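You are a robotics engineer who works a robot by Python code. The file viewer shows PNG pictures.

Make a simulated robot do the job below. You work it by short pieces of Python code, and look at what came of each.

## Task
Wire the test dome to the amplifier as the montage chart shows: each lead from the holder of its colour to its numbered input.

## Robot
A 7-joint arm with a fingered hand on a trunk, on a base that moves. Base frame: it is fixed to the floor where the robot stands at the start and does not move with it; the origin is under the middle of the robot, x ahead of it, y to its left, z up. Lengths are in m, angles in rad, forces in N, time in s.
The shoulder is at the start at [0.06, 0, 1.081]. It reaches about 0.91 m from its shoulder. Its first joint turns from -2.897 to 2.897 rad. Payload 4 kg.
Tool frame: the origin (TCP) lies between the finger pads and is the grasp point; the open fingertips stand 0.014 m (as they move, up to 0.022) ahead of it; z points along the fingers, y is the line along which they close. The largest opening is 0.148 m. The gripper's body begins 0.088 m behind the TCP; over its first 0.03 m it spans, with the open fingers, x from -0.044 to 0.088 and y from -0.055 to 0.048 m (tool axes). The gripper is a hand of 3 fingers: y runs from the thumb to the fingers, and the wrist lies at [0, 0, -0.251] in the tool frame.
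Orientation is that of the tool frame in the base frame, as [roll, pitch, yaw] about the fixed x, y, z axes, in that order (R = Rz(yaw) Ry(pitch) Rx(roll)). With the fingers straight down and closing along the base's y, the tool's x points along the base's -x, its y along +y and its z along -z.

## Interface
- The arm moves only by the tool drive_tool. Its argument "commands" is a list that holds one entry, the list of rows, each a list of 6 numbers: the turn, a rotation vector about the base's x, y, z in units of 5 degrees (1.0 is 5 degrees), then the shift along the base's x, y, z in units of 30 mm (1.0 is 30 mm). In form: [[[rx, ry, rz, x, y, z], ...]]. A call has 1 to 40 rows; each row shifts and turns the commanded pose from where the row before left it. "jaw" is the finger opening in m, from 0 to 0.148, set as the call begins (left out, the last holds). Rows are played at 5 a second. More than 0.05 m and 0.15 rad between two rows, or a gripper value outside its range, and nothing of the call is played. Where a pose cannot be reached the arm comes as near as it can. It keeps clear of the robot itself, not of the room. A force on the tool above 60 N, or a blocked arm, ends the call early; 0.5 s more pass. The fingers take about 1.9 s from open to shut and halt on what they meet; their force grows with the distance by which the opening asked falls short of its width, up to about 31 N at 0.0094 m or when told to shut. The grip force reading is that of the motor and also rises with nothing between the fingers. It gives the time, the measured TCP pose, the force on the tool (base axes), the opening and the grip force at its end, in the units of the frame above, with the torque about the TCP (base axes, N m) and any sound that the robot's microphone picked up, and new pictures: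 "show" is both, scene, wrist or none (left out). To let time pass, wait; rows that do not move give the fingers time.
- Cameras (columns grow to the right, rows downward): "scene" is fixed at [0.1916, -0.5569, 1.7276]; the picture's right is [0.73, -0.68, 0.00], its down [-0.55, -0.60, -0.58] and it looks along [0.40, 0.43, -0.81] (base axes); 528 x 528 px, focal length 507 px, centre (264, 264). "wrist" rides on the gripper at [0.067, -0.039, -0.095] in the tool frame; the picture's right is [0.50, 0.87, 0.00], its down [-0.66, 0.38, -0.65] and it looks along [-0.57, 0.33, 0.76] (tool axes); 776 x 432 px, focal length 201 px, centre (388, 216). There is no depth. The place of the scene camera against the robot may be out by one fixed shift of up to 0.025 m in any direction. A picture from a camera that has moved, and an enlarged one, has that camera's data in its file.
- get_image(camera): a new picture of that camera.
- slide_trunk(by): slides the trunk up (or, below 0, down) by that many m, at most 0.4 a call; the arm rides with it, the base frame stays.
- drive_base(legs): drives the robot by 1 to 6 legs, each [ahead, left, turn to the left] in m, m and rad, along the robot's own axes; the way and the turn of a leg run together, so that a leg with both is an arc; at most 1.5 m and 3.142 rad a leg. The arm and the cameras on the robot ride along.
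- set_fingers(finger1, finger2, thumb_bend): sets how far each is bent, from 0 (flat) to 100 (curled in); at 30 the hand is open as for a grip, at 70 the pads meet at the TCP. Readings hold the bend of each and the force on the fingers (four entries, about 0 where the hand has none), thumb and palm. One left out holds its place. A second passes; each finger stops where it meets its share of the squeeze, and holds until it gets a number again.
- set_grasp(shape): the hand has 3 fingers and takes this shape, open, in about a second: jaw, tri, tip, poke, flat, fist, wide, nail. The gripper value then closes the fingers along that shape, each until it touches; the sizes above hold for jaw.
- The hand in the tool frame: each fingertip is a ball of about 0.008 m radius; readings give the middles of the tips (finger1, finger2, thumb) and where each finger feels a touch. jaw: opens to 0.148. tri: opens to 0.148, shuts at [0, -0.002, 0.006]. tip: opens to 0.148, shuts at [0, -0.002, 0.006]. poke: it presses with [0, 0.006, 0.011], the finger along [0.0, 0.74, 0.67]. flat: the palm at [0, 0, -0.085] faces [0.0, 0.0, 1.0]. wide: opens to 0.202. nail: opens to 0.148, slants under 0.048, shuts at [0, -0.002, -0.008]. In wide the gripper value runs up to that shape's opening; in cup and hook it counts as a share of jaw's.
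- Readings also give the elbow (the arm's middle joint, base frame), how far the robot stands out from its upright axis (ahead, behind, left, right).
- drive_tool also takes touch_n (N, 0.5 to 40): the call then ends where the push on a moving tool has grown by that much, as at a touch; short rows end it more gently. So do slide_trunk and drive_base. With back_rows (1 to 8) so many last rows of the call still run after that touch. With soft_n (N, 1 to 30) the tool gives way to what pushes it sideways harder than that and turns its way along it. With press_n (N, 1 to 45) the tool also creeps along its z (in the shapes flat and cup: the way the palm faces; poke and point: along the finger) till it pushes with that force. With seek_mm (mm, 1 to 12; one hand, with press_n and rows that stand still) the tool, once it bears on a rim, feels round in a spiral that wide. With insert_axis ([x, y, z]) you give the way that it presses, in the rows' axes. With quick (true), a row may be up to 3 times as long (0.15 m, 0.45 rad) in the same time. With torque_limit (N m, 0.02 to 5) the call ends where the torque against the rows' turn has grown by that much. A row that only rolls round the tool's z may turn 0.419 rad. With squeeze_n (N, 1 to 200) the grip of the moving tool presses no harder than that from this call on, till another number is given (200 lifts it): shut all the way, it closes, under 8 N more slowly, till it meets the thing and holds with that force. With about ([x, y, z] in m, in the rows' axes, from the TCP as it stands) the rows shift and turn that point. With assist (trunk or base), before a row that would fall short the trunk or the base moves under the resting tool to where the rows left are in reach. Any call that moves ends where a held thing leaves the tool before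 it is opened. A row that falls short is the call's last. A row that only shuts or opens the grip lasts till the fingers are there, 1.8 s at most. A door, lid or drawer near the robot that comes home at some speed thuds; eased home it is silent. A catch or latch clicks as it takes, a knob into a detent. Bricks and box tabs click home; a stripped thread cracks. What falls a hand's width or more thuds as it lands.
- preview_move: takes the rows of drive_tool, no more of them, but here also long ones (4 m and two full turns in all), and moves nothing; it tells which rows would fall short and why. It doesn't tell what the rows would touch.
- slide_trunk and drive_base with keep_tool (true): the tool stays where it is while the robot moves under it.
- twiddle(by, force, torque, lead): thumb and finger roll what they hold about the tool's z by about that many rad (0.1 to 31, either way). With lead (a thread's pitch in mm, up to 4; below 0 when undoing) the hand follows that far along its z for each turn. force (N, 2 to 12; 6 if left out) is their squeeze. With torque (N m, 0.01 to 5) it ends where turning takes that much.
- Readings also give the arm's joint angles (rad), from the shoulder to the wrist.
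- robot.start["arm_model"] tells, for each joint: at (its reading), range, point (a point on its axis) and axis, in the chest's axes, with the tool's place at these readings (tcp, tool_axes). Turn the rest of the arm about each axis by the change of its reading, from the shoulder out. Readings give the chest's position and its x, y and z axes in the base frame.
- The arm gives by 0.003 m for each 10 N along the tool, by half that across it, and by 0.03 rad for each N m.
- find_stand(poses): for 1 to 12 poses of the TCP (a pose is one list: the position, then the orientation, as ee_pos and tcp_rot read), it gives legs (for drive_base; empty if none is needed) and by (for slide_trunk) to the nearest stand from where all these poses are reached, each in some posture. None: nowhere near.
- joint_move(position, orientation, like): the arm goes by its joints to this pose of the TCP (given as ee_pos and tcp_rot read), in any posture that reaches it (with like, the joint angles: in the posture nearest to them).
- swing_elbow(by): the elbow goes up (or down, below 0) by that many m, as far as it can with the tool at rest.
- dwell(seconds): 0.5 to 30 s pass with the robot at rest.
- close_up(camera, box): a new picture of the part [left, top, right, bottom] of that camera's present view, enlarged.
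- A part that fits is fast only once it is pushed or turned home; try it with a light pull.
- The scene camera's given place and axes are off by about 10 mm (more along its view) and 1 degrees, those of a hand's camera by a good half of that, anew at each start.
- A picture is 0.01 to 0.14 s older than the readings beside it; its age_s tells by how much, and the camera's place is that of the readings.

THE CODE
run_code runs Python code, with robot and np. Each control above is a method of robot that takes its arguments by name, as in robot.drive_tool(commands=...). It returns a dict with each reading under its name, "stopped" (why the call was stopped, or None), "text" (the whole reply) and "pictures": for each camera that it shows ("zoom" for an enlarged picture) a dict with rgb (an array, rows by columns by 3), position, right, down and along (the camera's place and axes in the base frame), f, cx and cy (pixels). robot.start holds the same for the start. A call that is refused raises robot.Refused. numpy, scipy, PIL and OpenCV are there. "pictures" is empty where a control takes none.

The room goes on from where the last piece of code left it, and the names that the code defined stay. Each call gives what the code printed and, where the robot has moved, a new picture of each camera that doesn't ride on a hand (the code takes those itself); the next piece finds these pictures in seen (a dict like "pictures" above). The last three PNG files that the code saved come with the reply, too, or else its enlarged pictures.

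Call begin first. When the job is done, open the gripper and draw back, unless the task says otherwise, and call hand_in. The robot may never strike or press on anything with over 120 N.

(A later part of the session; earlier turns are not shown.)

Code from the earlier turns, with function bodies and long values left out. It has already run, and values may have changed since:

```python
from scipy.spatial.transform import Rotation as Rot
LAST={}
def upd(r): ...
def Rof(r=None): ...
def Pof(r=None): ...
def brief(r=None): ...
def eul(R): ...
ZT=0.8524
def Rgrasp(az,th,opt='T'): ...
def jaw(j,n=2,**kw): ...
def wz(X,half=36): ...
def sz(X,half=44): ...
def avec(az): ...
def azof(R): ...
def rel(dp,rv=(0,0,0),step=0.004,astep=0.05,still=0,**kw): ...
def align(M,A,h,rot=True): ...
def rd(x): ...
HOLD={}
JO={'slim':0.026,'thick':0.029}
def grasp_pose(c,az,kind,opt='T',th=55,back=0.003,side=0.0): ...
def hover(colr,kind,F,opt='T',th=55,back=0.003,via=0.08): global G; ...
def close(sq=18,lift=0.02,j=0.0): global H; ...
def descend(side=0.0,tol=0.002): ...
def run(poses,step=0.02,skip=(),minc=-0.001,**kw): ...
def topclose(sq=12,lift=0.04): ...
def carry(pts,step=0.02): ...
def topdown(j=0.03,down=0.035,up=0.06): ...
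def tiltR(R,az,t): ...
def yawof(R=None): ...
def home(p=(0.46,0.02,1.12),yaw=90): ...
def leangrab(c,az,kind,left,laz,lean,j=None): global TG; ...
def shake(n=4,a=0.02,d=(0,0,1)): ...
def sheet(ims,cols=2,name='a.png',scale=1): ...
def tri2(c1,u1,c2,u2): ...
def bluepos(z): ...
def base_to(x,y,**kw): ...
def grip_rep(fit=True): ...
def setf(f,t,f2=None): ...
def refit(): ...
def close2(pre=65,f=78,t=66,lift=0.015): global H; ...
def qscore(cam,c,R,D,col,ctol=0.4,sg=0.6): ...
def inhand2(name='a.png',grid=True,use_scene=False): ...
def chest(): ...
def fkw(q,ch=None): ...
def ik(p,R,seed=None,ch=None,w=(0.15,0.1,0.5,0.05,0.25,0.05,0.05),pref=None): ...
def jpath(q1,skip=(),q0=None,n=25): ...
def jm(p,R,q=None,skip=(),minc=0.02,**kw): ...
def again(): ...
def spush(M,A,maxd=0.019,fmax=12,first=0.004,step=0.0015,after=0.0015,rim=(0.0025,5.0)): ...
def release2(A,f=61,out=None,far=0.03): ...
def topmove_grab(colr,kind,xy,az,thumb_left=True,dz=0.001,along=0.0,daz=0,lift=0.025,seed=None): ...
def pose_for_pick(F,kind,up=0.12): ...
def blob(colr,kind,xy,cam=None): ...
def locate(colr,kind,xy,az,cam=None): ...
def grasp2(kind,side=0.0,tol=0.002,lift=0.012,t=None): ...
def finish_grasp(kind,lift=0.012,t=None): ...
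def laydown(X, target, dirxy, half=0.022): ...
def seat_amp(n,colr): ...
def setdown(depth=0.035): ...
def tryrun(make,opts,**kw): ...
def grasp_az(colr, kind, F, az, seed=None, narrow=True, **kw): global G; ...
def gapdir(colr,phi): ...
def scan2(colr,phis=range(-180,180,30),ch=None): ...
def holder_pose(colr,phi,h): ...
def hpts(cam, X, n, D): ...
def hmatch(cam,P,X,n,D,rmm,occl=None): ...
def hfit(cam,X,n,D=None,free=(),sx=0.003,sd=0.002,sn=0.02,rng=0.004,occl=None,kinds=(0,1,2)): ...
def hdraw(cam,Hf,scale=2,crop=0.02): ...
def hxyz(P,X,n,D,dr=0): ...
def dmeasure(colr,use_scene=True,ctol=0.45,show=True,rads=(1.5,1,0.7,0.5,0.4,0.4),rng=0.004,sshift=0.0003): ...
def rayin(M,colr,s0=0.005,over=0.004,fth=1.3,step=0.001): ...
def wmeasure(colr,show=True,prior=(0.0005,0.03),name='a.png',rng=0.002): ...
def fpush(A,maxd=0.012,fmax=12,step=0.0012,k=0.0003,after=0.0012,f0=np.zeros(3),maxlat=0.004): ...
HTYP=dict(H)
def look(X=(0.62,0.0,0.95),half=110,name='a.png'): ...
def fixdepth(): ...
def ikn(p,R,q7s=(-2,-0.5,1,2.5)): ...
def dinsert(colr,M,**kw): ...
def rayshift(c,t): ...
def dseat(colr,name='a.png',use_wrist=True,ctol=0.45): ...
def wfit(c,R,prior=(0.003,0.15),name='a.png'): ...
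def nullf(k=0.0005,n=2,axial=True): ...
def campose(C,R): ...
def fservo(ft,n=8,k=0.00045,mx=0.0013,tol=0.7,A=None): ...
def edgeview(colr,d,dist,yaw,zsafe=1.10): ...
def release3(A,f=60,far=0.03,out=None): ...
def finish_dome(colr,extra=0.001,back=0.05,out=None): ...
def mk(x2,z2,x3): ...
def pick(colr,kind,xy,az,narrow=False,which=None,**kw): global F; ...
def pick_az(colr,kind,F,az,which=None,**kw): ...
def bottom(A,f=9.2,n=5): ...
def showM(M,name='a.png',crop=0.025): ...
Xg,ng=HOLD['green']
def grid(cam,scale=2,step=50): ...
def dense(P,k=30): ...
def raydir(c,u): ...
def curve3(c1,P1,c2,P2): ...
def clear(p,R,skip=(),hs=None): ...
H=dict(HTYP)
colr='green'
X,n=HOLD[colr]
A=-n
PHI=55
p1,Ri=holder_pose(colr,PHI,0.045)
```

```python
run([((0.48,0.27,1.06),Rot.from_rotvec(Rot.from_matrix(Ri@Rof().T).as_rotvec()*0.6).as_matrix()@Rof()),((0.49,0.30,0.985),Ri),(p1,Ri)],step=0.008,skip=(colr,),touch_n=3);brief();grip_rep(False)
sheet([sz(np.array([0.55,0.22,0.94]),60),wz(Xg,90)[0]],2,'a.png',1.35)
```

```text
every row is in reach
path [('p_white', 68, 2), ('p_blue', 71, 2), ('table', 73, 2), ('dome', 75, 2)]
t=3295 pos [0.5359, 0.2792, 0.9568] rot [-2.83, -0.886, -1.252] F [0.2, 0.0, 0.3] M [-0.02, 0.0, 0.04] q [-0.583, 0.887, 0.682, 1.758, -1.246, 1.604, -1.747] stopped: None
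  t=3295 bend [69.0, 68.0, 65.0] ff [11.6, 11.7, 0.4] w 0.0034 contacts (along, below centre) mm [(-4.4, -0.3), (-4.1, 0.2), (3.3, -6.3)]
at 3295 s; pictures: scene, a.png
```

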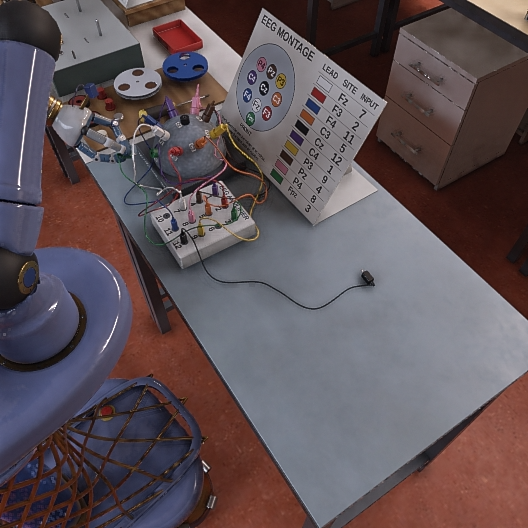

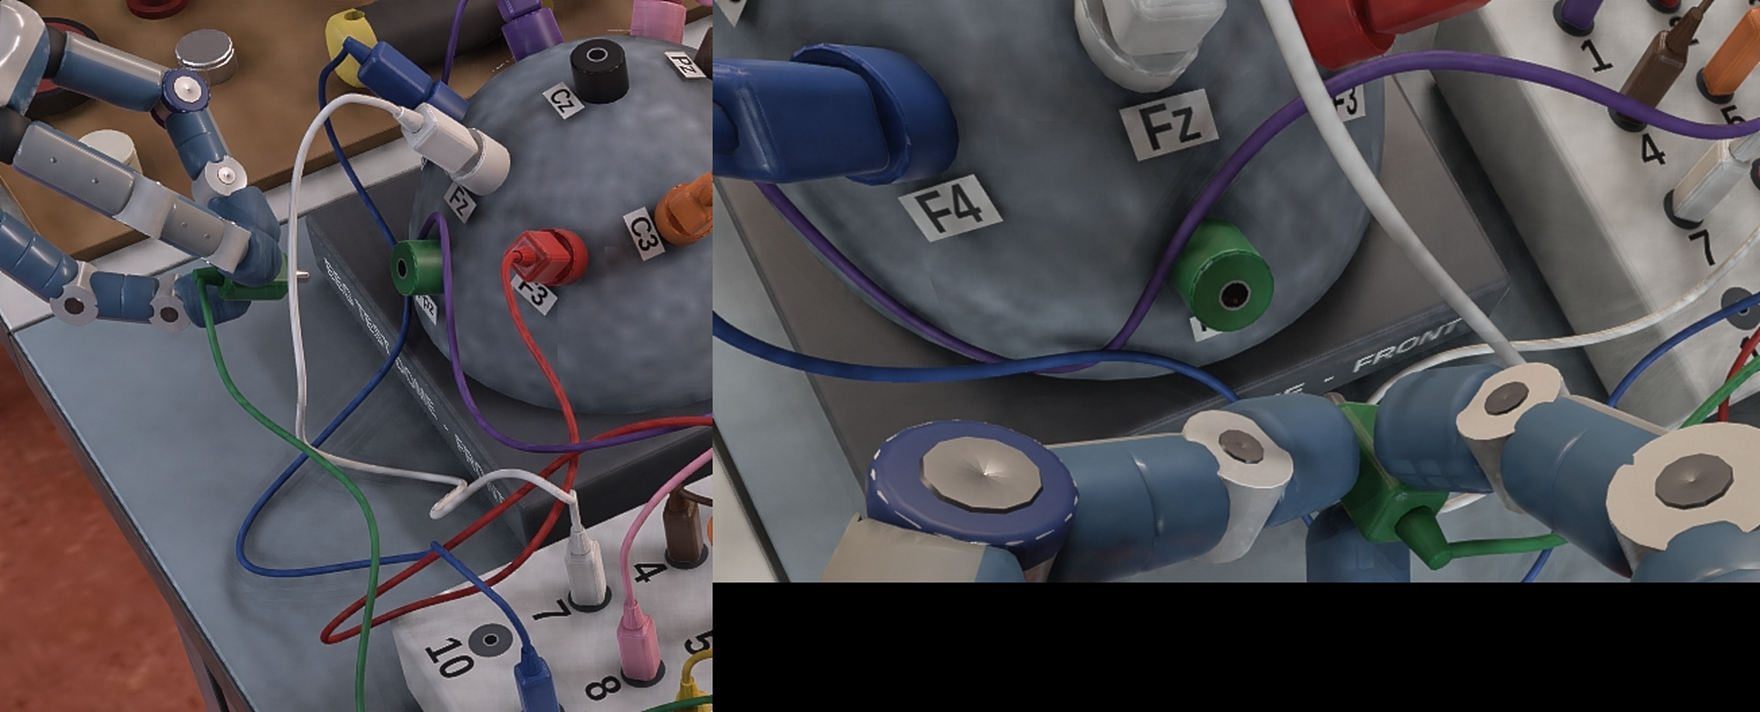

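```python
p2,Ri=holder_pose(colr,PHI,0.014); print(run([(p2,Ri)],step=0.006,skip=(colr,)))
M=dmeasure(colr,rads=(2.5,1.5,1,0.7,0.5,0.4),rng=0.005)
print(M)
```

```text
[0.8173, 0.4188, 0.3231],
        [0.8162, 0.4198, 0.3217],
        ...,
        [1.1271, 1.0822, 1.1112],
        [1.1285, 1.0838, 1.1087],
        [1.1264, 1.0814, 1.1049]]], shape=(528, 528, 3), dtype=float32)}], 'sh': array([-0.0005,  0.0017, -0.0007]), 'Hf': {'X': array([0.5974, 0.2641, 0.9245]), 'n': array([-0.8999,  0.1682,  0.4025]), 'D': {'R': 0.0097, 'Rs': 0.0104, 'ro': 0.0039, 'rh': 0.00315, 'L': 0.015}, 'P': array([[ 0.    ,  2.1952,  0.    ],
       [ 0.    ,  2.2932,  0.    ],
       [ 0.    ,  2.3912,  0.    ],
       [ 0.    ,  2.4892,  0.    ],
       [ 0.    ,  2.5872,  0.    ],
       [ 0.    ,  2.6852,  0.    ],
       [ 0.    ,  2.7832,  0.    ],
       [ 0.    ,  2.8811,  0.    ],
       [ 0.    ,  2.9791,  0.    ],
       [ 0.    ,  3.0771,  0.    ],
       [ 0.    ,  3.1751,  0.    ],
       [ 0.    ,  3.2731,  0.    ],
       [ 0.    ,  3.3711,  0.    ],
       [ 0.    ,  3.4691,  0.    ],
       [ 0.    ,  3.567 ,  0.    ],
       [ 0.    ,  3.665 ,  0.    ],
       [ 0.    ,  3.763 ,  0.    ],
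       [ 0.    ,  3.861 ,  0.    ],
       [ 0.    ,  3.959 ,  0.    ],
       [ 0.    ,  4.057 ,  0.    ],
       [ 0.    ,  4.155 ,  0.    ],
       [ 0.    ,  4.2529,  0.    ],
       [ 0.    ,  4.3509,  0.    ],
       [ 0.    ,  4.4489,  0.    ],
       [ 0.    ,  4.5469,  0.    ],
       [ 0.    ,  4.6449,  0.    ],
       [ 0.    ,  4.7429,  0.    ],
       [ 0.    ,  4.8409,  0.    ],
       [ 0.    ,  4.9389,  0.    ],
       [ 0.    ,  5.0368,  0.    ],
       [ 0.    ,  2.0452,  0.0015],
       [ 0.    ,  2.0452,  0.0031],
       [ 0.    ,  2.0452,  0.0048],
       [ 0.    ,  2.0452,  0.0064],
       [ 0.    ,  2.0452,  0.0081],
       [ 0.    ,  2.0452,  0.0097],
       [ 0.    ,  2.0452,  0.0114],
       [ 0.    ,  2.0452,  0.013 ],
       [ 0.    , -1.0963,  0.0015],
       [ 0.    , -1.0963,  0.0031],
       [ 0.    , -1.0963,  0.0048],
       [ 0.    , -1.0963,  0.0064],
       [ 0.    , -1.0963,  0.0081],
       [ 0.    , -1.0963,  0.0097],
       [ 0.    , -1.0963,  0.0114],
       [ 0.    , -1.0963,  0.013 ],
       [ 1.    ,  0.    ,  0.    ],
       [ 2.    ,  0.    ,  0.    ],
       [ 1.    ,  0.2244,  0.    ],
       [ 2.    ,  0.2244,  0.    ],
       [ 1.    ,  0.4488,  0.    ],
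       [ 2.    ,  0.4488,  0.    ],
       [ 1.    ,  0.6732,  0.    ],
       [ 2.    ,  0.6732,  0.    ],
       [ 1.    ,  0.8976,  0.    ],
       [ 2.    ,  0.8976,  0.    ],
       [ 1.    ,  1.122 ,  0.    ],
       [ 2.    ,  1.122 ,  0.    ],
       [ 1.    ,  1.3464,  0.    ],
       [ 2.    ,  1.3464,  0.    ],
       [ 1.    ,  1.5708,  0.    ],
       [ 2.    ,  1.5708,  0.    ],
       [ 1.    ,  1.7952,  0.    ],
       [ 2.    ,  1.7952,  0.    ],
       [ 1.    ,  2.0196,  0.    ],
       [ 2.    ,  2.0196,  0.    ],
       [ 1.    ,  2.244 ,  0.    ],
       [ 2.    ,  2.244 ,  0.    ],
       [ 1.    ,  2.4684,  0.    ],
       [ 2.    ,  2.4684,  0.    ],
       [ 1.    ,  2.6928,  0.    ],
       [ 2.    ,  2.6928,  0.    ],
       [ 1.    ,  2.9172,  0.    ],
       [ 2.    ,  2.9172,  0.    ],
       [ 1.    ,  3.1416,  0.    ],
       [ 2.    ,  3.1416,  0.    ],
       [ 1.    ,  3.366 ,  0.    ],
       [ 2.    ,  3.366 ,  0.    ],
       [ 1.    ,  3.5904,  0.    ],
       [ 2.    ,  3.5904,  0.    ],
       [ 1.    ,  3.8148,  0.    ],
       [ 2.    ,  3.8148,  0.    ],
       [ 1.    ,  4.0392,  0.    ],
       [ 2.    ,  4.0392,  0.    ],
       [ 1.    ,  4.2636,  0.    ],
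       [ 2.    ,  4.2636,  0.    ],
       [ 1.    ,  4.488 ,  0.    ],
       [ 2.    ,  4.488 ,  0.    ],
       [ 1.    ,  4.7124,  0.    ],
       [ 2.    ,  4.7124,  0.    ],
       [ 1.    ,  4.9368,  0.    ],
       [ 2.    ,  4.9368,  0.    ],
       [ 1.    ,  5.1612,  0.    ],
       [ 2.    ,  5.1612,  0.    ],
       [ 1.    ,  5.3856,  0.    ],
       [ 2.    ,  5.3856,  0.    ],
       [ 1.    ,  5.61  ,  0.    ],
       [ 2.    ,  5.61  ,  0.    ],
       [ 1.    ,  5.8344,  0.    ],
       [ 2.    ,  5.8344,  0.    ],
       [ 1.    ,  6.0588,  0.    ],
       [ 2.    ,  6.0588,  0.    ]]), 'w': array([0.    , 0.    , 0.    , 0.    , 0.    , 0.    , 0.    , 0.    , 0.    , 0.    , 0.    , 0.    , 0.    , 0.    , 0.    , 0.    , 1.    , 1.    , 1.    ,
       1.    , 1.    , 1.    , 1.    , 1.    , 1.    , 1.    , 1.    , 1.    , 1.    , 1.    , 1.    , 1.    , 0.9723, 0.9999, 0.6507, 0.4999, 0.0889, 0.0141,
       0.9623, 0.9295, 1.    , 0.8993, 0.9157, 0.8621, 0.9943, 1.    , 1.    , 1.    , 1.    , 1.    , 1.    , 1.    , 1.    , 1.    , 1.    , 1.    , 1.    ,
       1.    , 1.    , 1.    , 1.    , 1.    , 1.    , 1.    , 1.    , 1.    , 1.    , 1.    , 1.    , 1.    , 1.    , 1.    , 1.    , 1.    , 1.    , 1.    ,
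       1.    , 1.    , 1.    , 1.    , 1.    , 1.    , 1.    , 1.    , 1.    , 1.    , 1.    , 1.    , 1.    , 1.    , 1.    , 1.    , 1.    , 1.    , 1.    ,
       1.    , 1.    , 1.    , 1.    , 1.    , 1.    , 1.    ]), 'tg': array([[300.6629, 202.3919],
       [303.674 , 204.0909],
       [306.3219, 206.8116],
       [309.6869, 208.5671],
       [313.4504, 209.4923],
       [317.4472, 209.2998],
       [321.4462, 210.4828],
       [325.583 , 209.8054],
       [329.6999, 208.7793],
       [333.9534, 208.1492],
       [337.7659, 205.7509],
       [342.2331, 205.171 ],
       [346.5374, 203.7822],
       [350.5472, 201.6375],
       [353.3013, 197.5607],
       [357.8259, 196.1452],
       [360.9842, 192.8804],
       [364.0516, 189.6256],
       [367.0398, 186.3728],
       [369.757 , 182.9611],
       [372.179 , 179.4176],
       [374.7273, 176.0016],
       [376.2814, 172.1472],
       [377.7003, 168.364 ],
       [378.9901, 164.6222],
       [379.9016, 160.852 ],
       [380.4165, 157.0808],
       [380.7662, 153.3115],
       [380.4321, 149.5967],
       [379.1791, 146.1449],
       [289.8962, 196.8289],
       [286.9672, 191.2952],
       [284.2837, 185.6817],
       [279.5251, 181.464 ],
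       [276.0656, 176.4937],
       [272.8501, 171.4411],
       [269.878 , 166.3054],
       [267.1488, 161.0859],
       [375.3469, 135.0317],
       [371.3402, 130.2194],
       [368.3647, 124.6978],
       [364.4363, 119.9877],
       [360.7446, 115.1754],
       [356.8923, 110.5644],
       [353.077 , 106.0018],
       [349.6951, 101.1825],
       [335.9289, 154.5582],
       [335.8391, 157.1994],
       [331.7897, 156.0829],
       [332.5374, 158.686 ],
       [327.8642, 158.3532],
       [329.4905, 160.7377],
       [324.3648, 161.2479],
       [326.6769, 163.0631],
       [321.4792, 164.6096],
       [324.1493, 165.6186],
       [319.5864, 168.3584],
       [322.412 , 168.5906],
       [318.3532, 172.0407],
       [321.3777, 171.6475],
       [317.7841, 175.615 ],
       [320.8474, 174.6431],
       [318.1528, 179.0267],
       [321.346 , 177.4738],
       [319.8777, 181.8147],
       [322.8049, 179.7868],
       [322.1609, 184.0881],
       [324.5426, 181.89  ],
       [325.0273, 185.8977],
       [327.0426, 183.2414],
       [328.58  , 186.4732],
       [329.9891, 183.6885],
       [332.4145, 186.74  ],
       [333.1252, 183.7131],
       [336.497 , 186.2051],
       [336.3871, 183.0902],
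       [340.2952, 184.2176],
       [339.6222, 181.8561],
       [344.0213, 182.0428],
       [342.6811, 180.0721],
       [347.3623, 179.303 ],
       [345.2479, 177.643 ],
       [350.1618, 176.1247],
       [347.5156, 175.0623],
       [352.2858, 172.6544],
       [349.4563, 172.3549],
       [353.8703, 169.1143],
       [350.7939, 169.4476],
       [354.3646, 165.4944],
       [351.1896, 166.4479],
       [353.9514, 162.0793],
       [350.8293, 163.6094],
       [352.4209, 159.1802],
       [349.7102, 161.0842],
       [350.1365, 156.9446],
       [347.8792, 159.021 ],
       [347.5283, 154.7642],
       [345.4347, 157.5418],
       [343.923 , 154.2552],
       [342.438 , 157.2204],
       [340.0587, 153.8566],
       [339.2755, 156.8599]]), 'sup': 76.78337261239483, 'd': array([-0.0255, -1.4843, -1.176 ])}}
at 3296 s; pictures: scene, a.png
```

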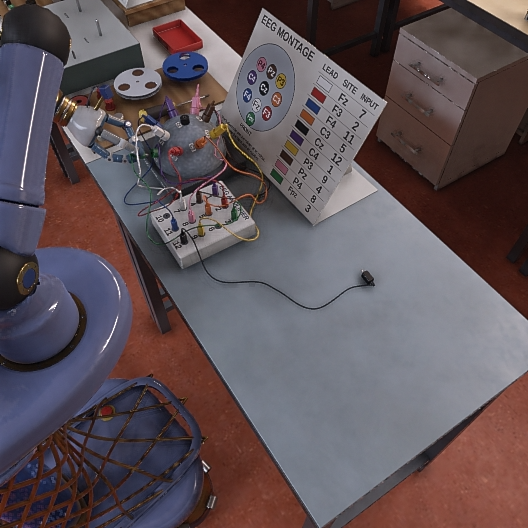

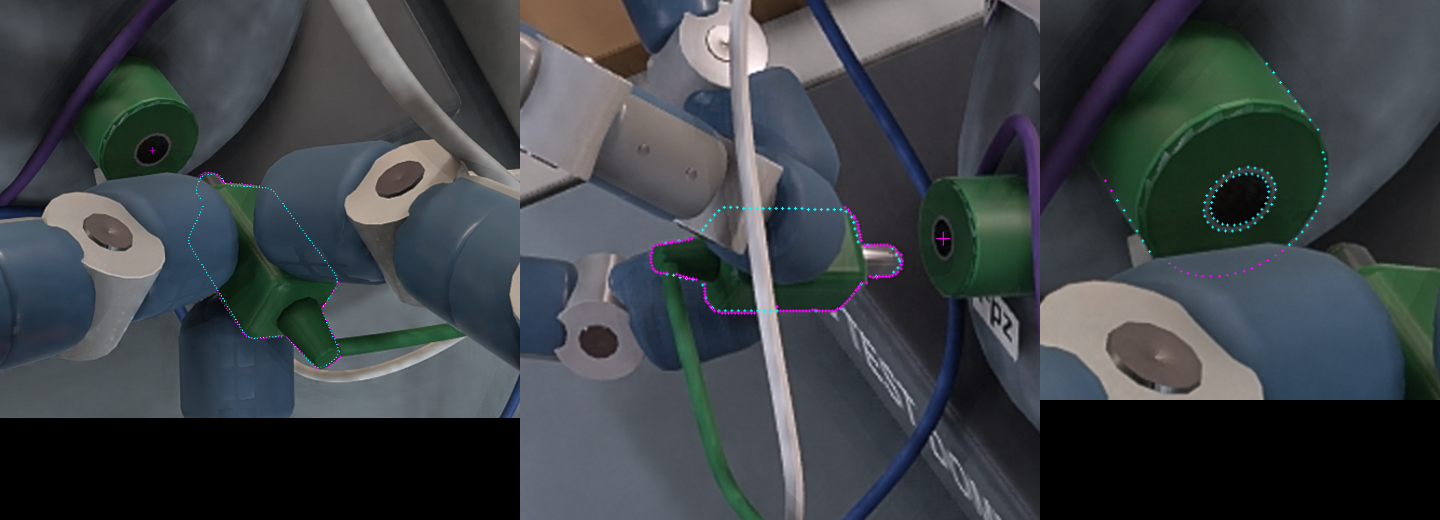

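```python
print({k:(v if np.size(v)<10 else '...') for k,v in M.items() if not isinstance(v,(dict,list))})
import inspect
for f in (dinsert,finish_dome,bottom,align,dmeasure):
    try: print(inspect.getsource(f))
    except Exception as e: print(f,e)
```

```text
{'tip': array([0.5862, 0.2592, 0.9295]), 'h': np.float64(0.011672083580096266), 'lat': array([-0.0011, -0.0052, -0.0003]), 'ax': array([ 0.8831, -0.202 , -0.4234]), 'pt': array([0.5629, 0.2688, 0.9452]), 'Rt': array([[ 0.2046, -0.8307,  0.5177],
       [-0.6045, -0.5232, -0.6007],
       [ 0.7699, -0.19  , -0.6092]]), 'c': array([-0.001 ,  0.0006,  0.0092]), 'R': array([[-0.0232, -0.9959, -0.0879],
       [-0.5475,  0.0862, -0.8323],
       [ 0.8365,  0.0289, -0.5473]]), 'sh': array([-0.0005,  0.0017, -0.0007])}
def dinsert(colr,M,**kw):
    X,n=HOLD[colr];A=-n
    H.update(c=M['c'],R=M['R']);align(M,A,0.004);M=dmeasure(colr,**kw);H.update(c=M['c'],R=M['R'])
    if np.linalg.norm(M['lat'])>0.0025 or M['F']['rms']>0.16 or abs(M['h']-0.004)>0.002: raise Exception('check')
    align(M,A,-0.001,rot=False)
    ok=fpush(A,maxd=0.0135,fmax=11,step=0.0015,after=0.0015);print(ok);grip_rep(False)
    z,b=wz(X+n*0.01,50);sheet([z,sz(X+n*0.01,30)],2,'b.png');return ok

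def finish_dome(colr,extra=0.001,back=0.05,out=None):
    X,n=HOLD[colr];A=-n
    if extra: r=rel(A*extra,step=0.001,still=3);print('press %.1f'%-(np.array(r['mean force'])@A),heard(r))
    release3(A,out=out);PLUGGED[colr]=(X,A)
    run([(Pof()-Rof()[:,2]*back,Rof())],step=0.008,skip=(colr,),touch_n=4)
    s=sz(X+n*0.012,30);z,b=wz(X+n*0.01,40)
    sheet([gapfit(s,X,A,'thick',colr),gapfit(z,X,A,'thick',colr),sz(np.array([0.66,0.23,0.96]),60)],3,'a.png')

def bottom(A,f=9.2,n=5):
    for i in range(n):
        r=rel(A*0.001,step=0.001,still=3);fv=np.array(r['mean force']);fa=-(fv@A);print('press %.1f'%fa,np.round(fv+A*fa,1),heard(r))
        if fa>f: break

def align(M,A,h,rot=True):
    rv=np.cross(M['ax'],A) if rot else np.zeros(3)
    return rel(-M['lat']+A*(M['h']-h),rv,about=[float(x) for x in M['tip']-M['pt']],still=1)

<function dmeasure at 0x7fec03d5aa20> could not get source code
at 3296 s; pictures: none, as the robot has not moved
```

```python
ok=dinsert(colr,M)
```

```text
holder shift [-1.4  2.  -1.2] sup 58 
 h 4.9 lat [-0.277   0.2436 -0.721 ] tilt 0.1 inhand [-1.5559  0.9147 10.0126] [-0.0273 -0.546   0.8373] n [100, 114] rms 0.12
d 3.4 fa 2.6 fl [-0.2  0.3 -0.6] [12.0, 12.6, 0.4] [] 
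d 3.5 fa 3.8 fl [-0.2  0.2 -0.5] [12.2, 12.7, 0.3] [] 
d 3.5 fa 4.8 fl [0.1 0.2 0. ] [12.5, 12.7, 0.3] [] 
d 4.3 fa 5.8 fl [ 0.   0.7 -0.3] [12.8, 13.1, 0.2] [] 
d 5.8 fa 7.0 fl [0.  0.2 0. ] [13.1, 13.4, 0.1] [] 
d 6.4 fa 6.1 fl [ 0.  -0.1  0. ] [12.9, 12.8, 0.0] [] 
d 9.6 fa 6.1 fl [-0.2  0.3 -0.6] [12.9, 13.2, 0.0] ['heard: snap'] 
after d 9.6 fa 7.5 []
True
  t=3307 bend [69.0, 68.0, 65.0] ff [12.8, 13.4, 0.0] w 0.0044 contacts (along, below centre) mm [(-6.6, -1.7), (-6.8, -1.1), None]
at 3307 s; pictures: scene, a.png, b.png
```

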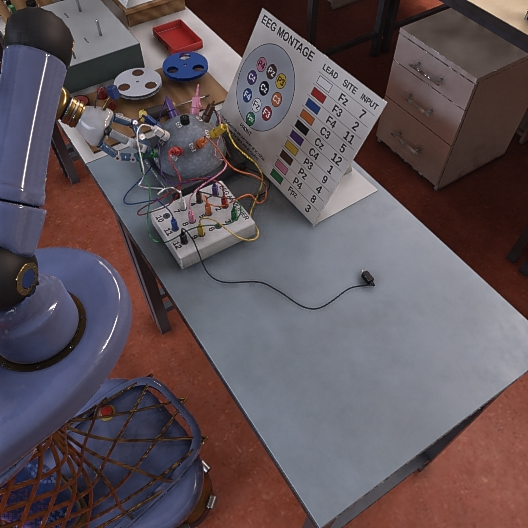

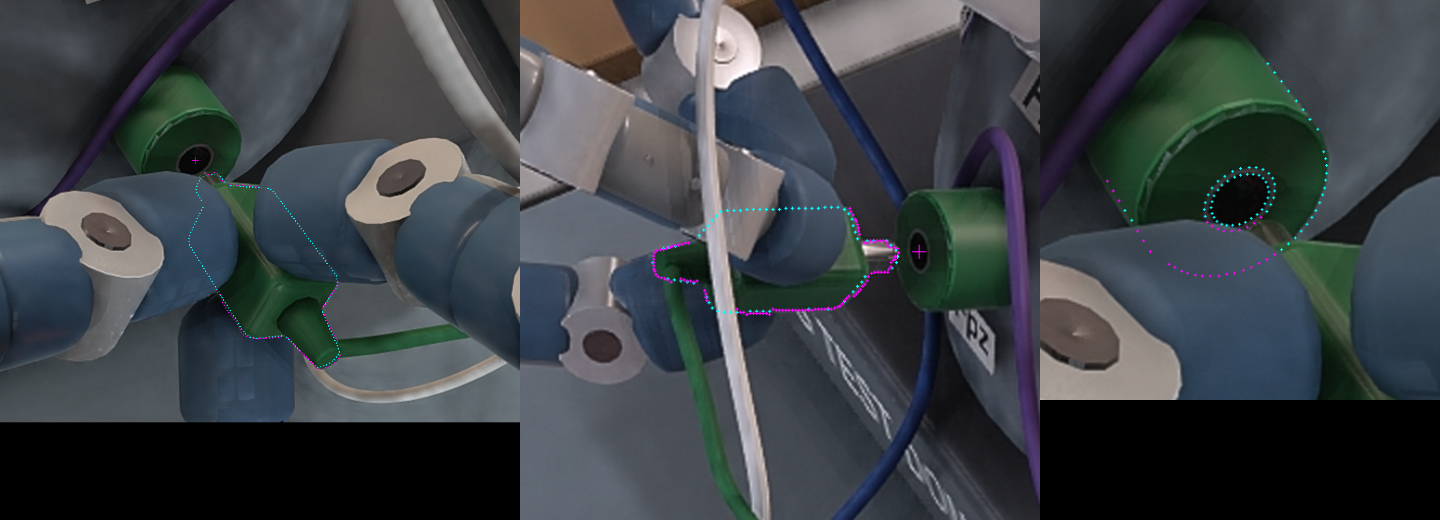

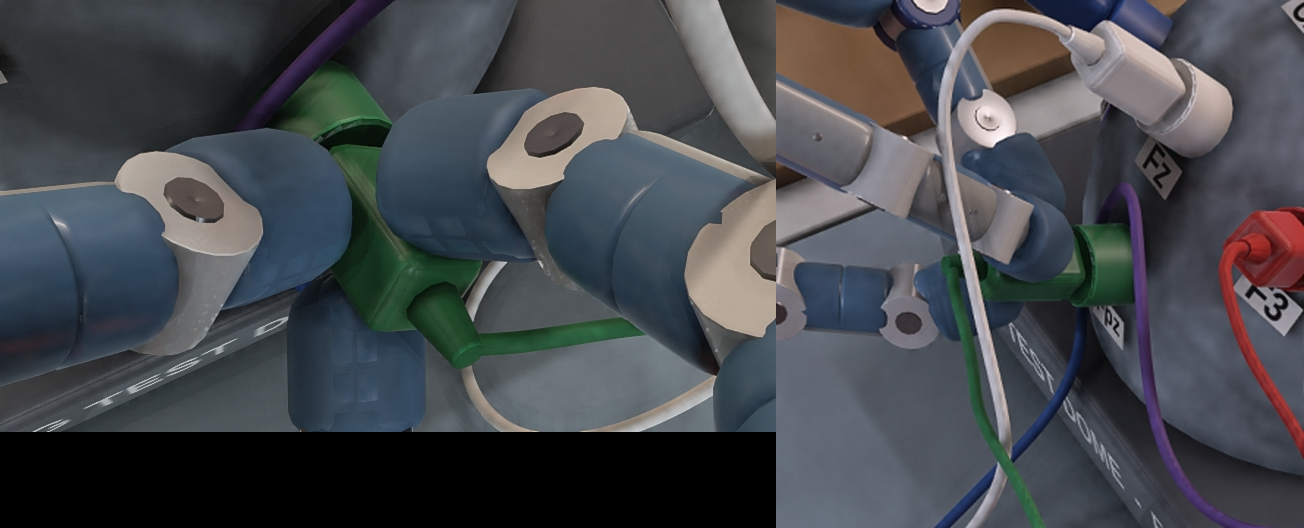

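```python
bottom(A)
z,b=wz(X+n*0.01,50);sheet([z,sz(X+n*0.01,30)],2,'b.png')
```

```text
press 9.6 [-0.7  0.2 -1.5] []
at 3308 s; pictures: scene, b.png
```

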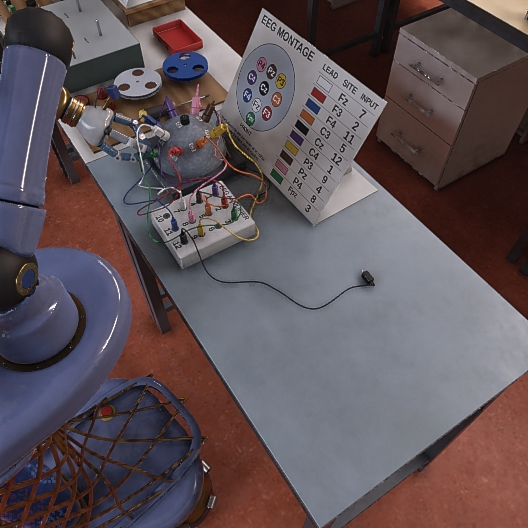

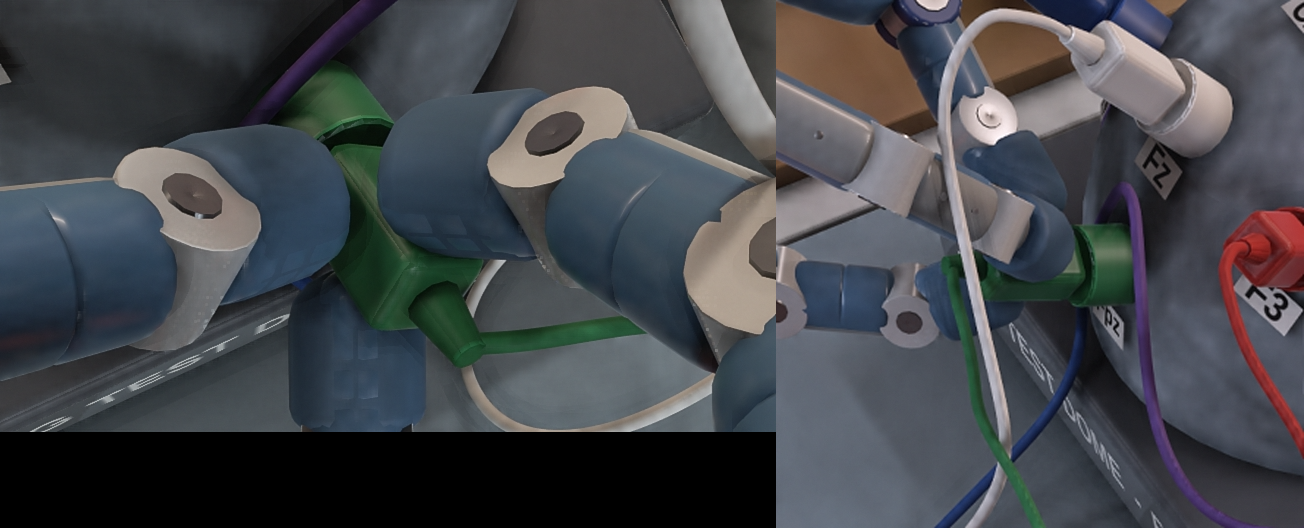

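```python
finish_dome(colr,extra=0)
```

```text
unloaded 9.7 -> [-5.06, 0.81, 1.82] []
[60.0, 60.0, 60.0] [0.0, 0.0, 0.0, 0.0, 0.1, 0.1] [0.1, 0.3, -0.3] [] [-0.0006, -0.0261, 0.006]
[0.2, -0.1, 0.2] None []
[0.5, -0.3, 0.1] None []
every row is in reach
path [('p_white', 46, 0), ('p_blue', 47, 0), ('dome', 57, 0), ('h_white', 59, 0)]
green gap 0.2 score 0.61
green gap 0.6 score 0.31
at 3317 s; pictures: scene, a.png
```

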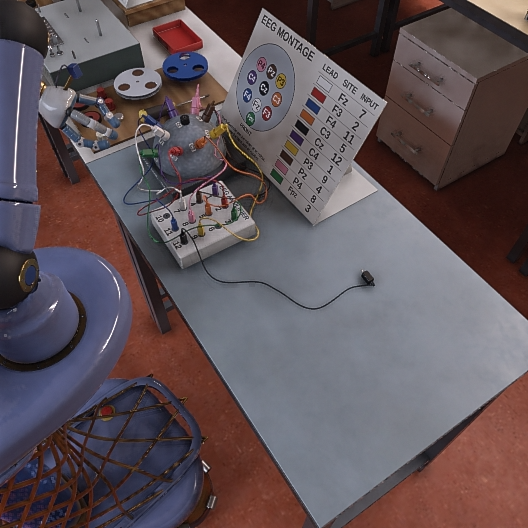

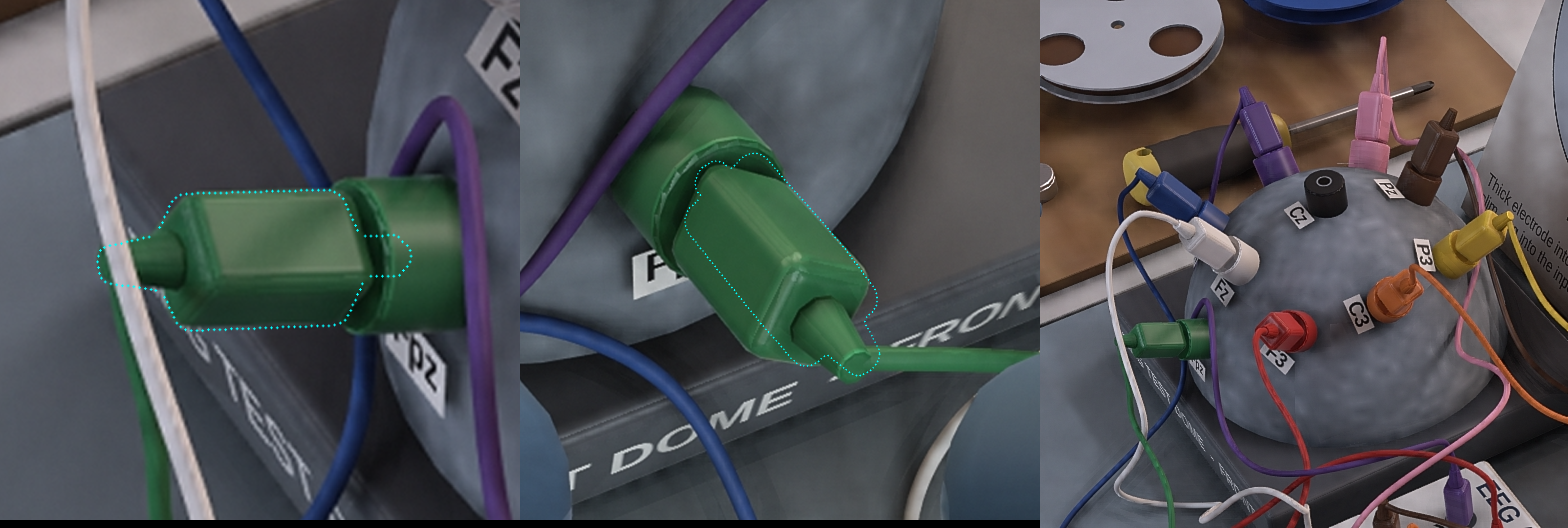

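```python
print(HTYP)
brief()
```

```text
{'c': array([0.    , 0.0017, 0.0086]), 'R': array([[ 0.    , -0.9999,  0.0152],
       [-0.5669, -0.0125, -0.8237],
       [ 0.8238, -0.0086, -0.5668]]), 'kind': 'thick', 'opt': 'T', 'colr': 'red', 'sup': np.float64(161.47210308044467)}
t=3317 pos [0.5353, 0.3183, 0.9861] rot [-2.784, -0.871, -1.256] F [-0.1, -0.2, -0.3] M [0.0, 0.01, -0.03] q [-0.644, 0.881, 0.7, 1.646, -1.241, 1.66, -1.806] stopped: None
at 3317 s; pictures: none, as the robot has not moved
```

```python
Hsave=dict(H);H.update(c=HTYP['c'],R=HTYP['R'])
scan2('black',range(-180,180,15))
a=sz(np.array([0.737,-0.275,ZT]),25);b=sz(np.array([0.62,-0.1,ZT]),110)
sheet([a,b],2,'a.png')
```

```text
-180 gap az 90 tilt 34 wrist [0.69 0.1  1.21] yaw 180 [('dome', 21), ('p_orange', 26), ('p_brown', 35)]
-165 gap az 105 tilt 34 wrist [0.73 0.1  1.21] yaw -165 [('dome', 21), ('p_orange', 34), ('p_yellow', 37)]
-150 gap az 120 tilt 35 wrist [0.76 0.12 1.21] yaw -150 [('dome', 21), ('p_yellow', 31), ('p_brown', 39)]
-135 gap az 135 tilt 35 wrist [0.8  0.14 1.21] yaw -135 [('dome', 21), ('p_brown', 29), ('p_yellow', 32)]
-120 gap az 150 tilt 35 wrist [0.82 0.17 1.21] yaw -120 [('p_brown', 18), ('dome', 21), ('h_brown', 31)]
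-105 gap az 165 tilt 35 wrist [0.83 0.21 1.21] yaw -105 [('p_brown', 10), ('dome', 21), ('h_brown', 28)]
-90 gap az -180 tilt 35 wrist [0.84 0.25 1.21] yaw -90 [('p_brown', 12), ('dome', 21), ('h_brown', 29)]
-75 gap az -165 tilt 35 wrist [0.83 0.29 1.21] yaw -75 [('p_brown', 21), ('dome', 21), ('h_brown', 32)]
-60 gap az -150 tilt 35 wrist [0.82 0.32 1.21] yaw -60 [('dome', 21), ('p_pink', 30), ('p_brown', 32)]
-45 gap az -135 tilt 35 wrist [0.8  0.35 1.21] yaw -45 [('dome', 21), ('p_pink', 31), ('p_white', 39)]
-30 gap az -120 tilt 35 wrist [0.76 0.38 1.21] yaw -30 [('dome', 21), ('p_purple', 30), ('p_white', 38)]
-15 gap az -105 tilt 35 wrist [0.73 0.39 1.21] yaw -15 [('dome', 21), ('p_purple', 24), ('p_brown', 35)]
0 gap az -90 tilt 35 wrist [0.69 0.4  1.21] yaw -0 [('dome', 21), ('p_purple', 25), ('p_brown', 34)]
15 gap az -75 tilt 35 wrist [0.65 0.39 1.21] yaw 15 [('dome', 21), ('p_purple', 33), ('p_brown', 35)]
30 gap az -60 tilt 35 wrist [0.62 0.38 1.21] yaw 30 [('dome', 21), ('p_brown', 36), ('p_blue', 37)]
45 gap az -45 tilt 34 wrist [0.59 0.35 1.21] yaw 45 [('dome', 21), ('p_white', 31), ('h_white', 38)]
60 gap az -30 tilt 34 wrist [0.56 0.32 1.21] yaw 60 [('p_white', 20), ('dome', 21), ('h_white', 33)]
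75 gap az -15 tilt 34 wrist [0.55 0.29 1.21] yaw 75 [('p_white', 13), ('dome', 21), ('h_white', 30)]
90 gap az -0 tilt 34 wrist [0.54 0.25 1.21] yaw 90 [('p_white', 15), ('dome', 21), ('h_white', 31)]
105 gap az 15 tilt 34 wrist [0.55 0.21 1.21] yaw 105 [('dome', 21), ('p_white', 24), ('h_white', 35)]
120 gap az 30 tilt 34 wrist [0.56 0.17 1.21] yaw 120 [('dome', 21), ('p_white', 35), ('p_red', 37)]
135 gap az 45 tilt 34 wrist [0.59 0.14 1.21] yaw 135 [('dome', 21), ('p_brown', 36), ('h_brown', 37)]
150 gap az 60 tilt 34 wrist [0.62 0.12 1.21] yaw 150 [('dome', 21), ('p_orange', 31), ('p_brown', 34)]
165 gap az 75 tilt 34 wrist [0.65 0.1  1.21] yaw 165 [('dome', 21), ('p_orange', 25), ('p_brown', 34)]
at 3317 s; pictures: a.png
```

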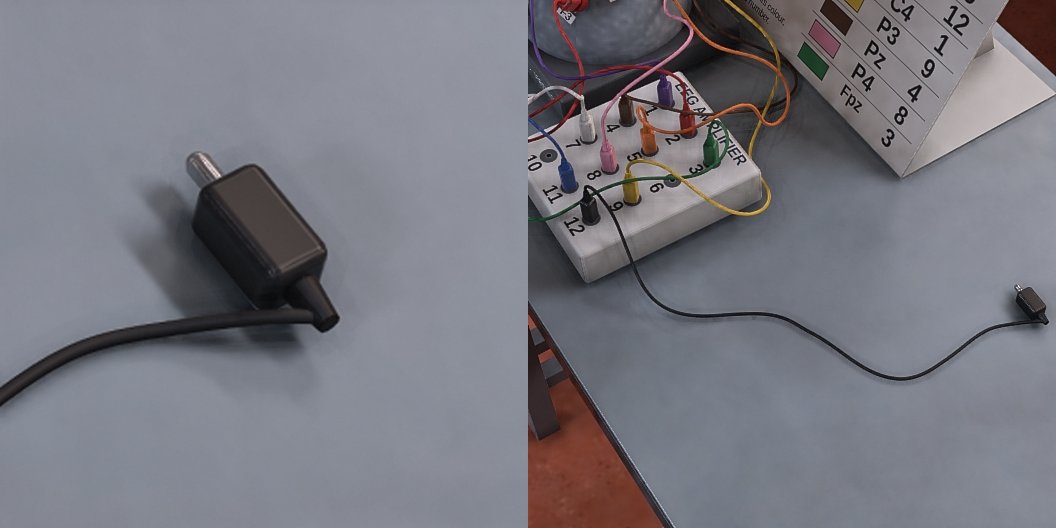

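```python
p=Pof()-Rof()[:,2]*0.02;R=Rof()
run([(p,R),(p+[0,0,0.10],R)],step=0.015,touch_n=5)
brief()
F=locate('black','thick',(0.737,-0.275),80)
F['im'].save('a.png') if hasattr(F['im'],'save') else sheet([F['im']],1,'a.png')
print(LAST['robot x, y, heading'],chest()[0])
```

```text
every row is in reach
path [('p_green', 57, 0), ('p_white', 73, 0), ('p_blue', 79, 0), ('h_green', 89, 0)]
t=3322 pos [0.5243, 0.331, 1.0978] rot [-2.785, -0.872, -1.256] F [-0.5, -1.1, -0.7] M [0.0, 0.03, -0.02] q [-0.677, 0.691, 0.71, 1.541, -1.127, 1.775, -2.014] stopped: None
located black [ 0.7364 -0.2738  0.8595] az 76.0 122 0.13
[0.1237, 0.0053, 0.013] [0.1254 0.0047 1.1268]
at 3322 s; pictures: scene, a.png
```

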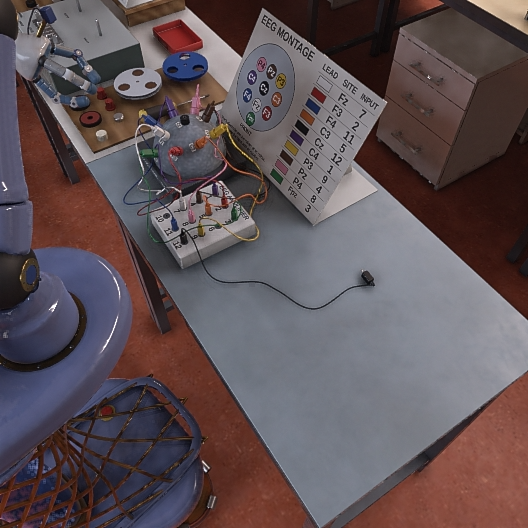

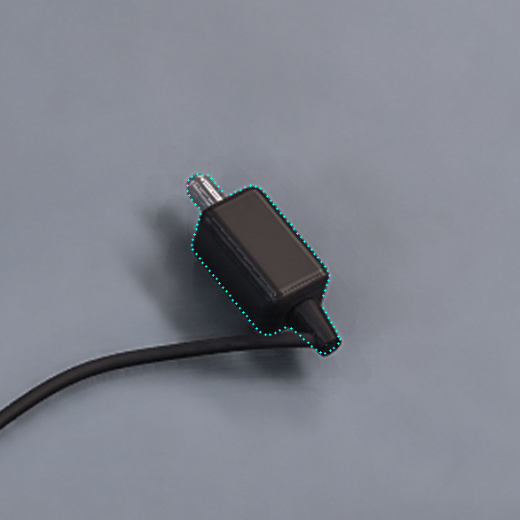

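```python
run([(Pof()+[0,0,0.05],Rof())])
base_to(0.112,-0.17)
pg,Rg,p1,q1=pose_for_pick(F,'thick',up=0.10);qs=ikn(p1,Rg);print(np.round(qs,2),p1)
print(np.round(ikn(pg,Rg),2))
for q in qs: jpath(q)
```

```text
every row is in reach
path [('p_white', 133, 0), ('p_blue', 143, 0), ('p_green', 151, 0), ('h_white', 168, 0)]
base [0.1168, -0.1663, 0.01] None [0.5157, 0.1595, 1.1479]
[[0.67 1.04 0.14 1.05 0.77 1.48 1.  ]] [ 0.7294 -0.3019  0.9925]
[[0.64 1.25 0.17 1.04 0.77 1.32 0.89]]
jpath [('p_3', 55), ('p_9', 71), ('p_5', 73), ('p_2', 73)] z 0.99..1.15 mid [ 0.59 -0.03  1.01] lowest elbow/wrist 1.14
at 3325 s; pictures: scene
```

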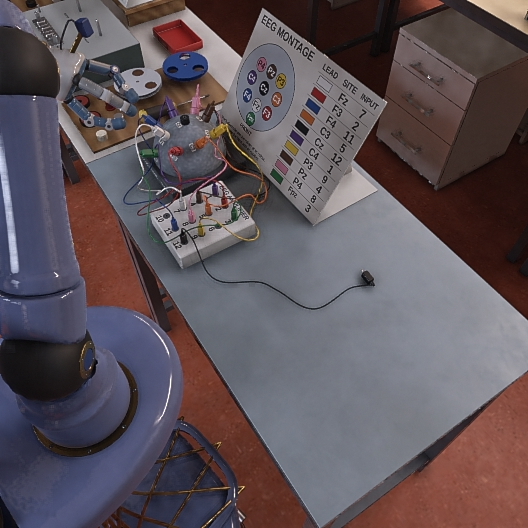

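```python
pm=np.array([0.69,-0.26,1.13]);qs=ikn(pm,Rg);print(np.round(qs,2))
jaw(JO['thick'],1)
jm(pm,Rg,q=min(qs,key=lambda q:abs(q[6]-1)+2*abs(q[2])),minc=0.09)
colr='black'
hover(colr,'thick',F)
```

```text
[[0.64 0.68 0.1  1.29 0.84 1.56 1.1 ]]
q [0.64 0.68 0.1  1.29 0.84 1.56 1.1 ]
jpath [('p_9', 109), ('p_3', 113), ('p_5', 117), ('p_8', 118)] z 1.06..1.15 mid [ 0.56 -0.04  1.06] lowest elbow/wrist 1.27
t=3330 pos [0.6906, -0.2605, 1.1306] rot [-2.182, -0.002, -0.246] F [-0.8, 0.5, -0.3] M [0.01, 0.01, -0.01] q [0.634, 0.677, 0.094, 1.293, 0.845, 1.557, 1.089] stopped: None
every row is in reach
t=3334 pos [0.7291, -0.3036, 0.8936] rot [-2.183, -0.005, -0.246] F [-0.1, 0.1, -0.1] M [-0.02, -0.03, 0.01] q [0.641, 1.229, 0.08, 1.0, 0.822, 1.408, 0.871] stopped: None
wrist [ 0.7384 -0.2743  0.8597] az 75.5 118 0.09 diff [ 1.9707 -0.53    0.1517] cam-ee [1.5407 1.3365 0.5633]
at 3333 s; pictures: scene, a.png
```

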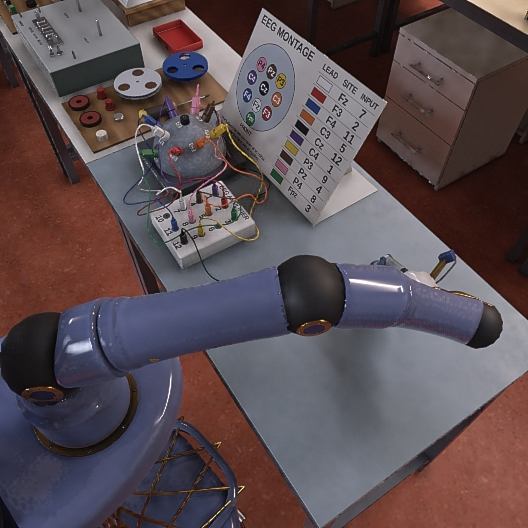

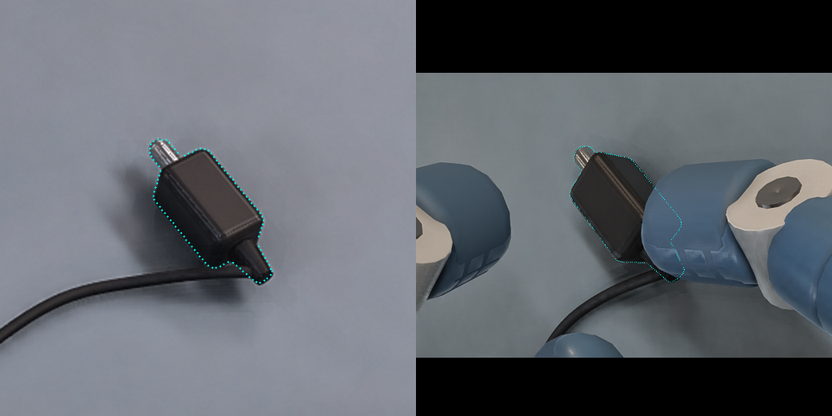

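```python
print(JO)
z,b=wz(G['F']['c'],90)
from PIL import Image
import cv2
def rect(cam,c,az,zp,half=0.04,N=640):
    a=avec(az);l=np.array([-a[1],a[0],0]);u=np.linspace(half,-half,N)
    P=np.array([c[0],c[1],zp])+u[:,None,None]*a+u[None,:,None]*l
    d=P-np.array(cam['position']);w=d@np.array(cam['along'])
    mx=(cam['cx']+cam['f']*(d@np.array(cam['right']))/w).astype(np.float32);my=(cam['cy']+cam['f']*(d@np.array(cam['down']))/w).astype(np.float32)
    im=cv2.remap(np.ascontiguousarray(cam['rgb']),mx,my,cv2.INTER_LINEAR)
    return im
im=rect(z,G['F']['c'],azof(G['F']['R']),ZT+0.003).copy()
pg2,Rg2=grasp_pose(G['F']['c'],azof(G['F']['R']),'thick')
a=avec(azof(G['F']['R']));l=np.array([-a[1],a[0],0])
for t in LAST['fingertips']:
    w=pg2+Rg2@np.array(t)-G['F']['c'];print(np.round([w@a,w@l,w[2]],4))
    cv2.circle(im,(int(320-(w@l)*8000),int(320-(w@a)*8000)),64,(255,0,0),1)
Image.fromarray(im).save('a.png')
```

```text
{'slim': 0.026, 'thick': 0.029}
(x0=0.33, x1=0.98, y0=-0.62, y1=0.16, res=0.0007, z=None, name='m.png', grid=0.05)
[-0.0039 -0.0195  0.0001]
[-0.0044  0.0194  0.0001]
[0.0153 0.0003 0.0282]
at 3333 s; pictures: a.png
```

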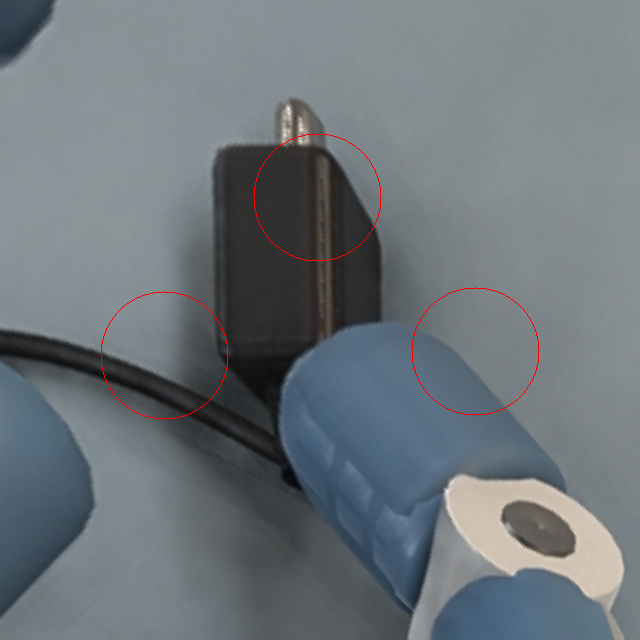

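```python
G['back']=-0.003
jaw(0.026,3)
descend(side=-0.001,tol=0.002)
rel([0,0,0.0012],step=0.001)
rel(-a*0.006+l*0.001,step=0.0015);print(LAST['finger forces'],LAST['wrist_force'])
G['back']=0.003
z,b=wz(G['F']['c'],60);sheet([z],1,'a.png')
```

```text
touch dz -1.4 xy [ 0.0357 -0.9584] [0.1, 0.0, 0.0, 0.0, 0.1, 0.0] [-0.4, 0.1, 1.0] None
[0.1, 0.0, 0.0, 0.0, 0.0, 0.1] [0.1, 0.0, 0.4]
at 3340 s; pictures: scene, a.png
```

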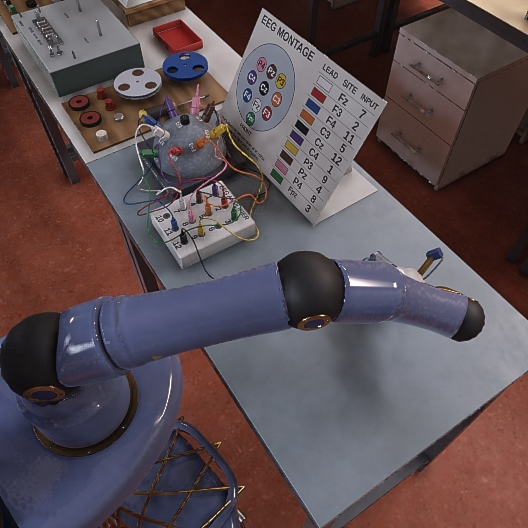

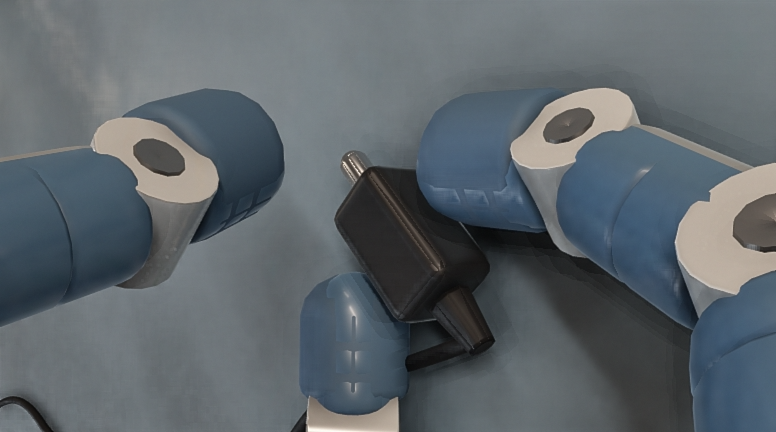

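```python
jaw(0.022,3);rel([0,0,-0.004],step=0.001,touch_n=3.0)
close(sq=20,j=0.005,lift=0.012)
r=upd(robot.set_fingers(thumb_bend=66))
inhand2(name='b.png')
grip_rep(False)
```

```text
w 0.012 gf 20.4 bend [68.0, 68.0, 67.0] ff [17.4, 16.7, 0.1, 0.0, 11.1, 0.0] F [0.0, -0.4, 0.5] 
  tips [[0.0135, 0.0028, 0.005], [-0.0125, 0.002, 0.0054], [-0.0001, -0.0075, 0.0024]] 
  touch [[0.008, 0.0022, 0.0046], [-0.0066, 0.0027, 0.0048], [0.0005, -0.0029, 0.0053]]
w 0.012 gf 20.2 bend [68.0, 68.0, 67.0] ff [17.4, 16.7, 0.0, 0.1, 11.0, 0.1] F [0.3, 0.0, 0.4] 
  tips [[0.0135, 0.0028, 0.005], [-0.0125, 0.002, 0.0054], [-0.0001, -0.0075, 0.0024]] 
  touch [[0.008, 0.0023, 0.0043], [-0.0075, 0.0021, 0.0053], [0.0005, -0.0025, 0.0051]]
inhand [0.8627 3.4262 3.1843] [ 0.0022 -0.5264  0.8503] fw 0.9 dn 4.6 ang 31.8 support 109 rms 0.08
  t=3347 bend [68.0, 69.0, 67.0] ff [11.1, 10.8, 5.9] w 0.0034 contacts (along, below centre) mm [(2.1, -0.9), (2.9, -1.1), (6.9, -6.5)]
  t=3347 bend [68.0, 69.0, 67.0] ff [11.1, 10.8, 5.9] w 0.0034 contacts (along, below centre) mm [(2.1, -0.9), (2.9, -1.1), (6.9, -6.5)]
at 3347 s; pictures: scene, b.png
```

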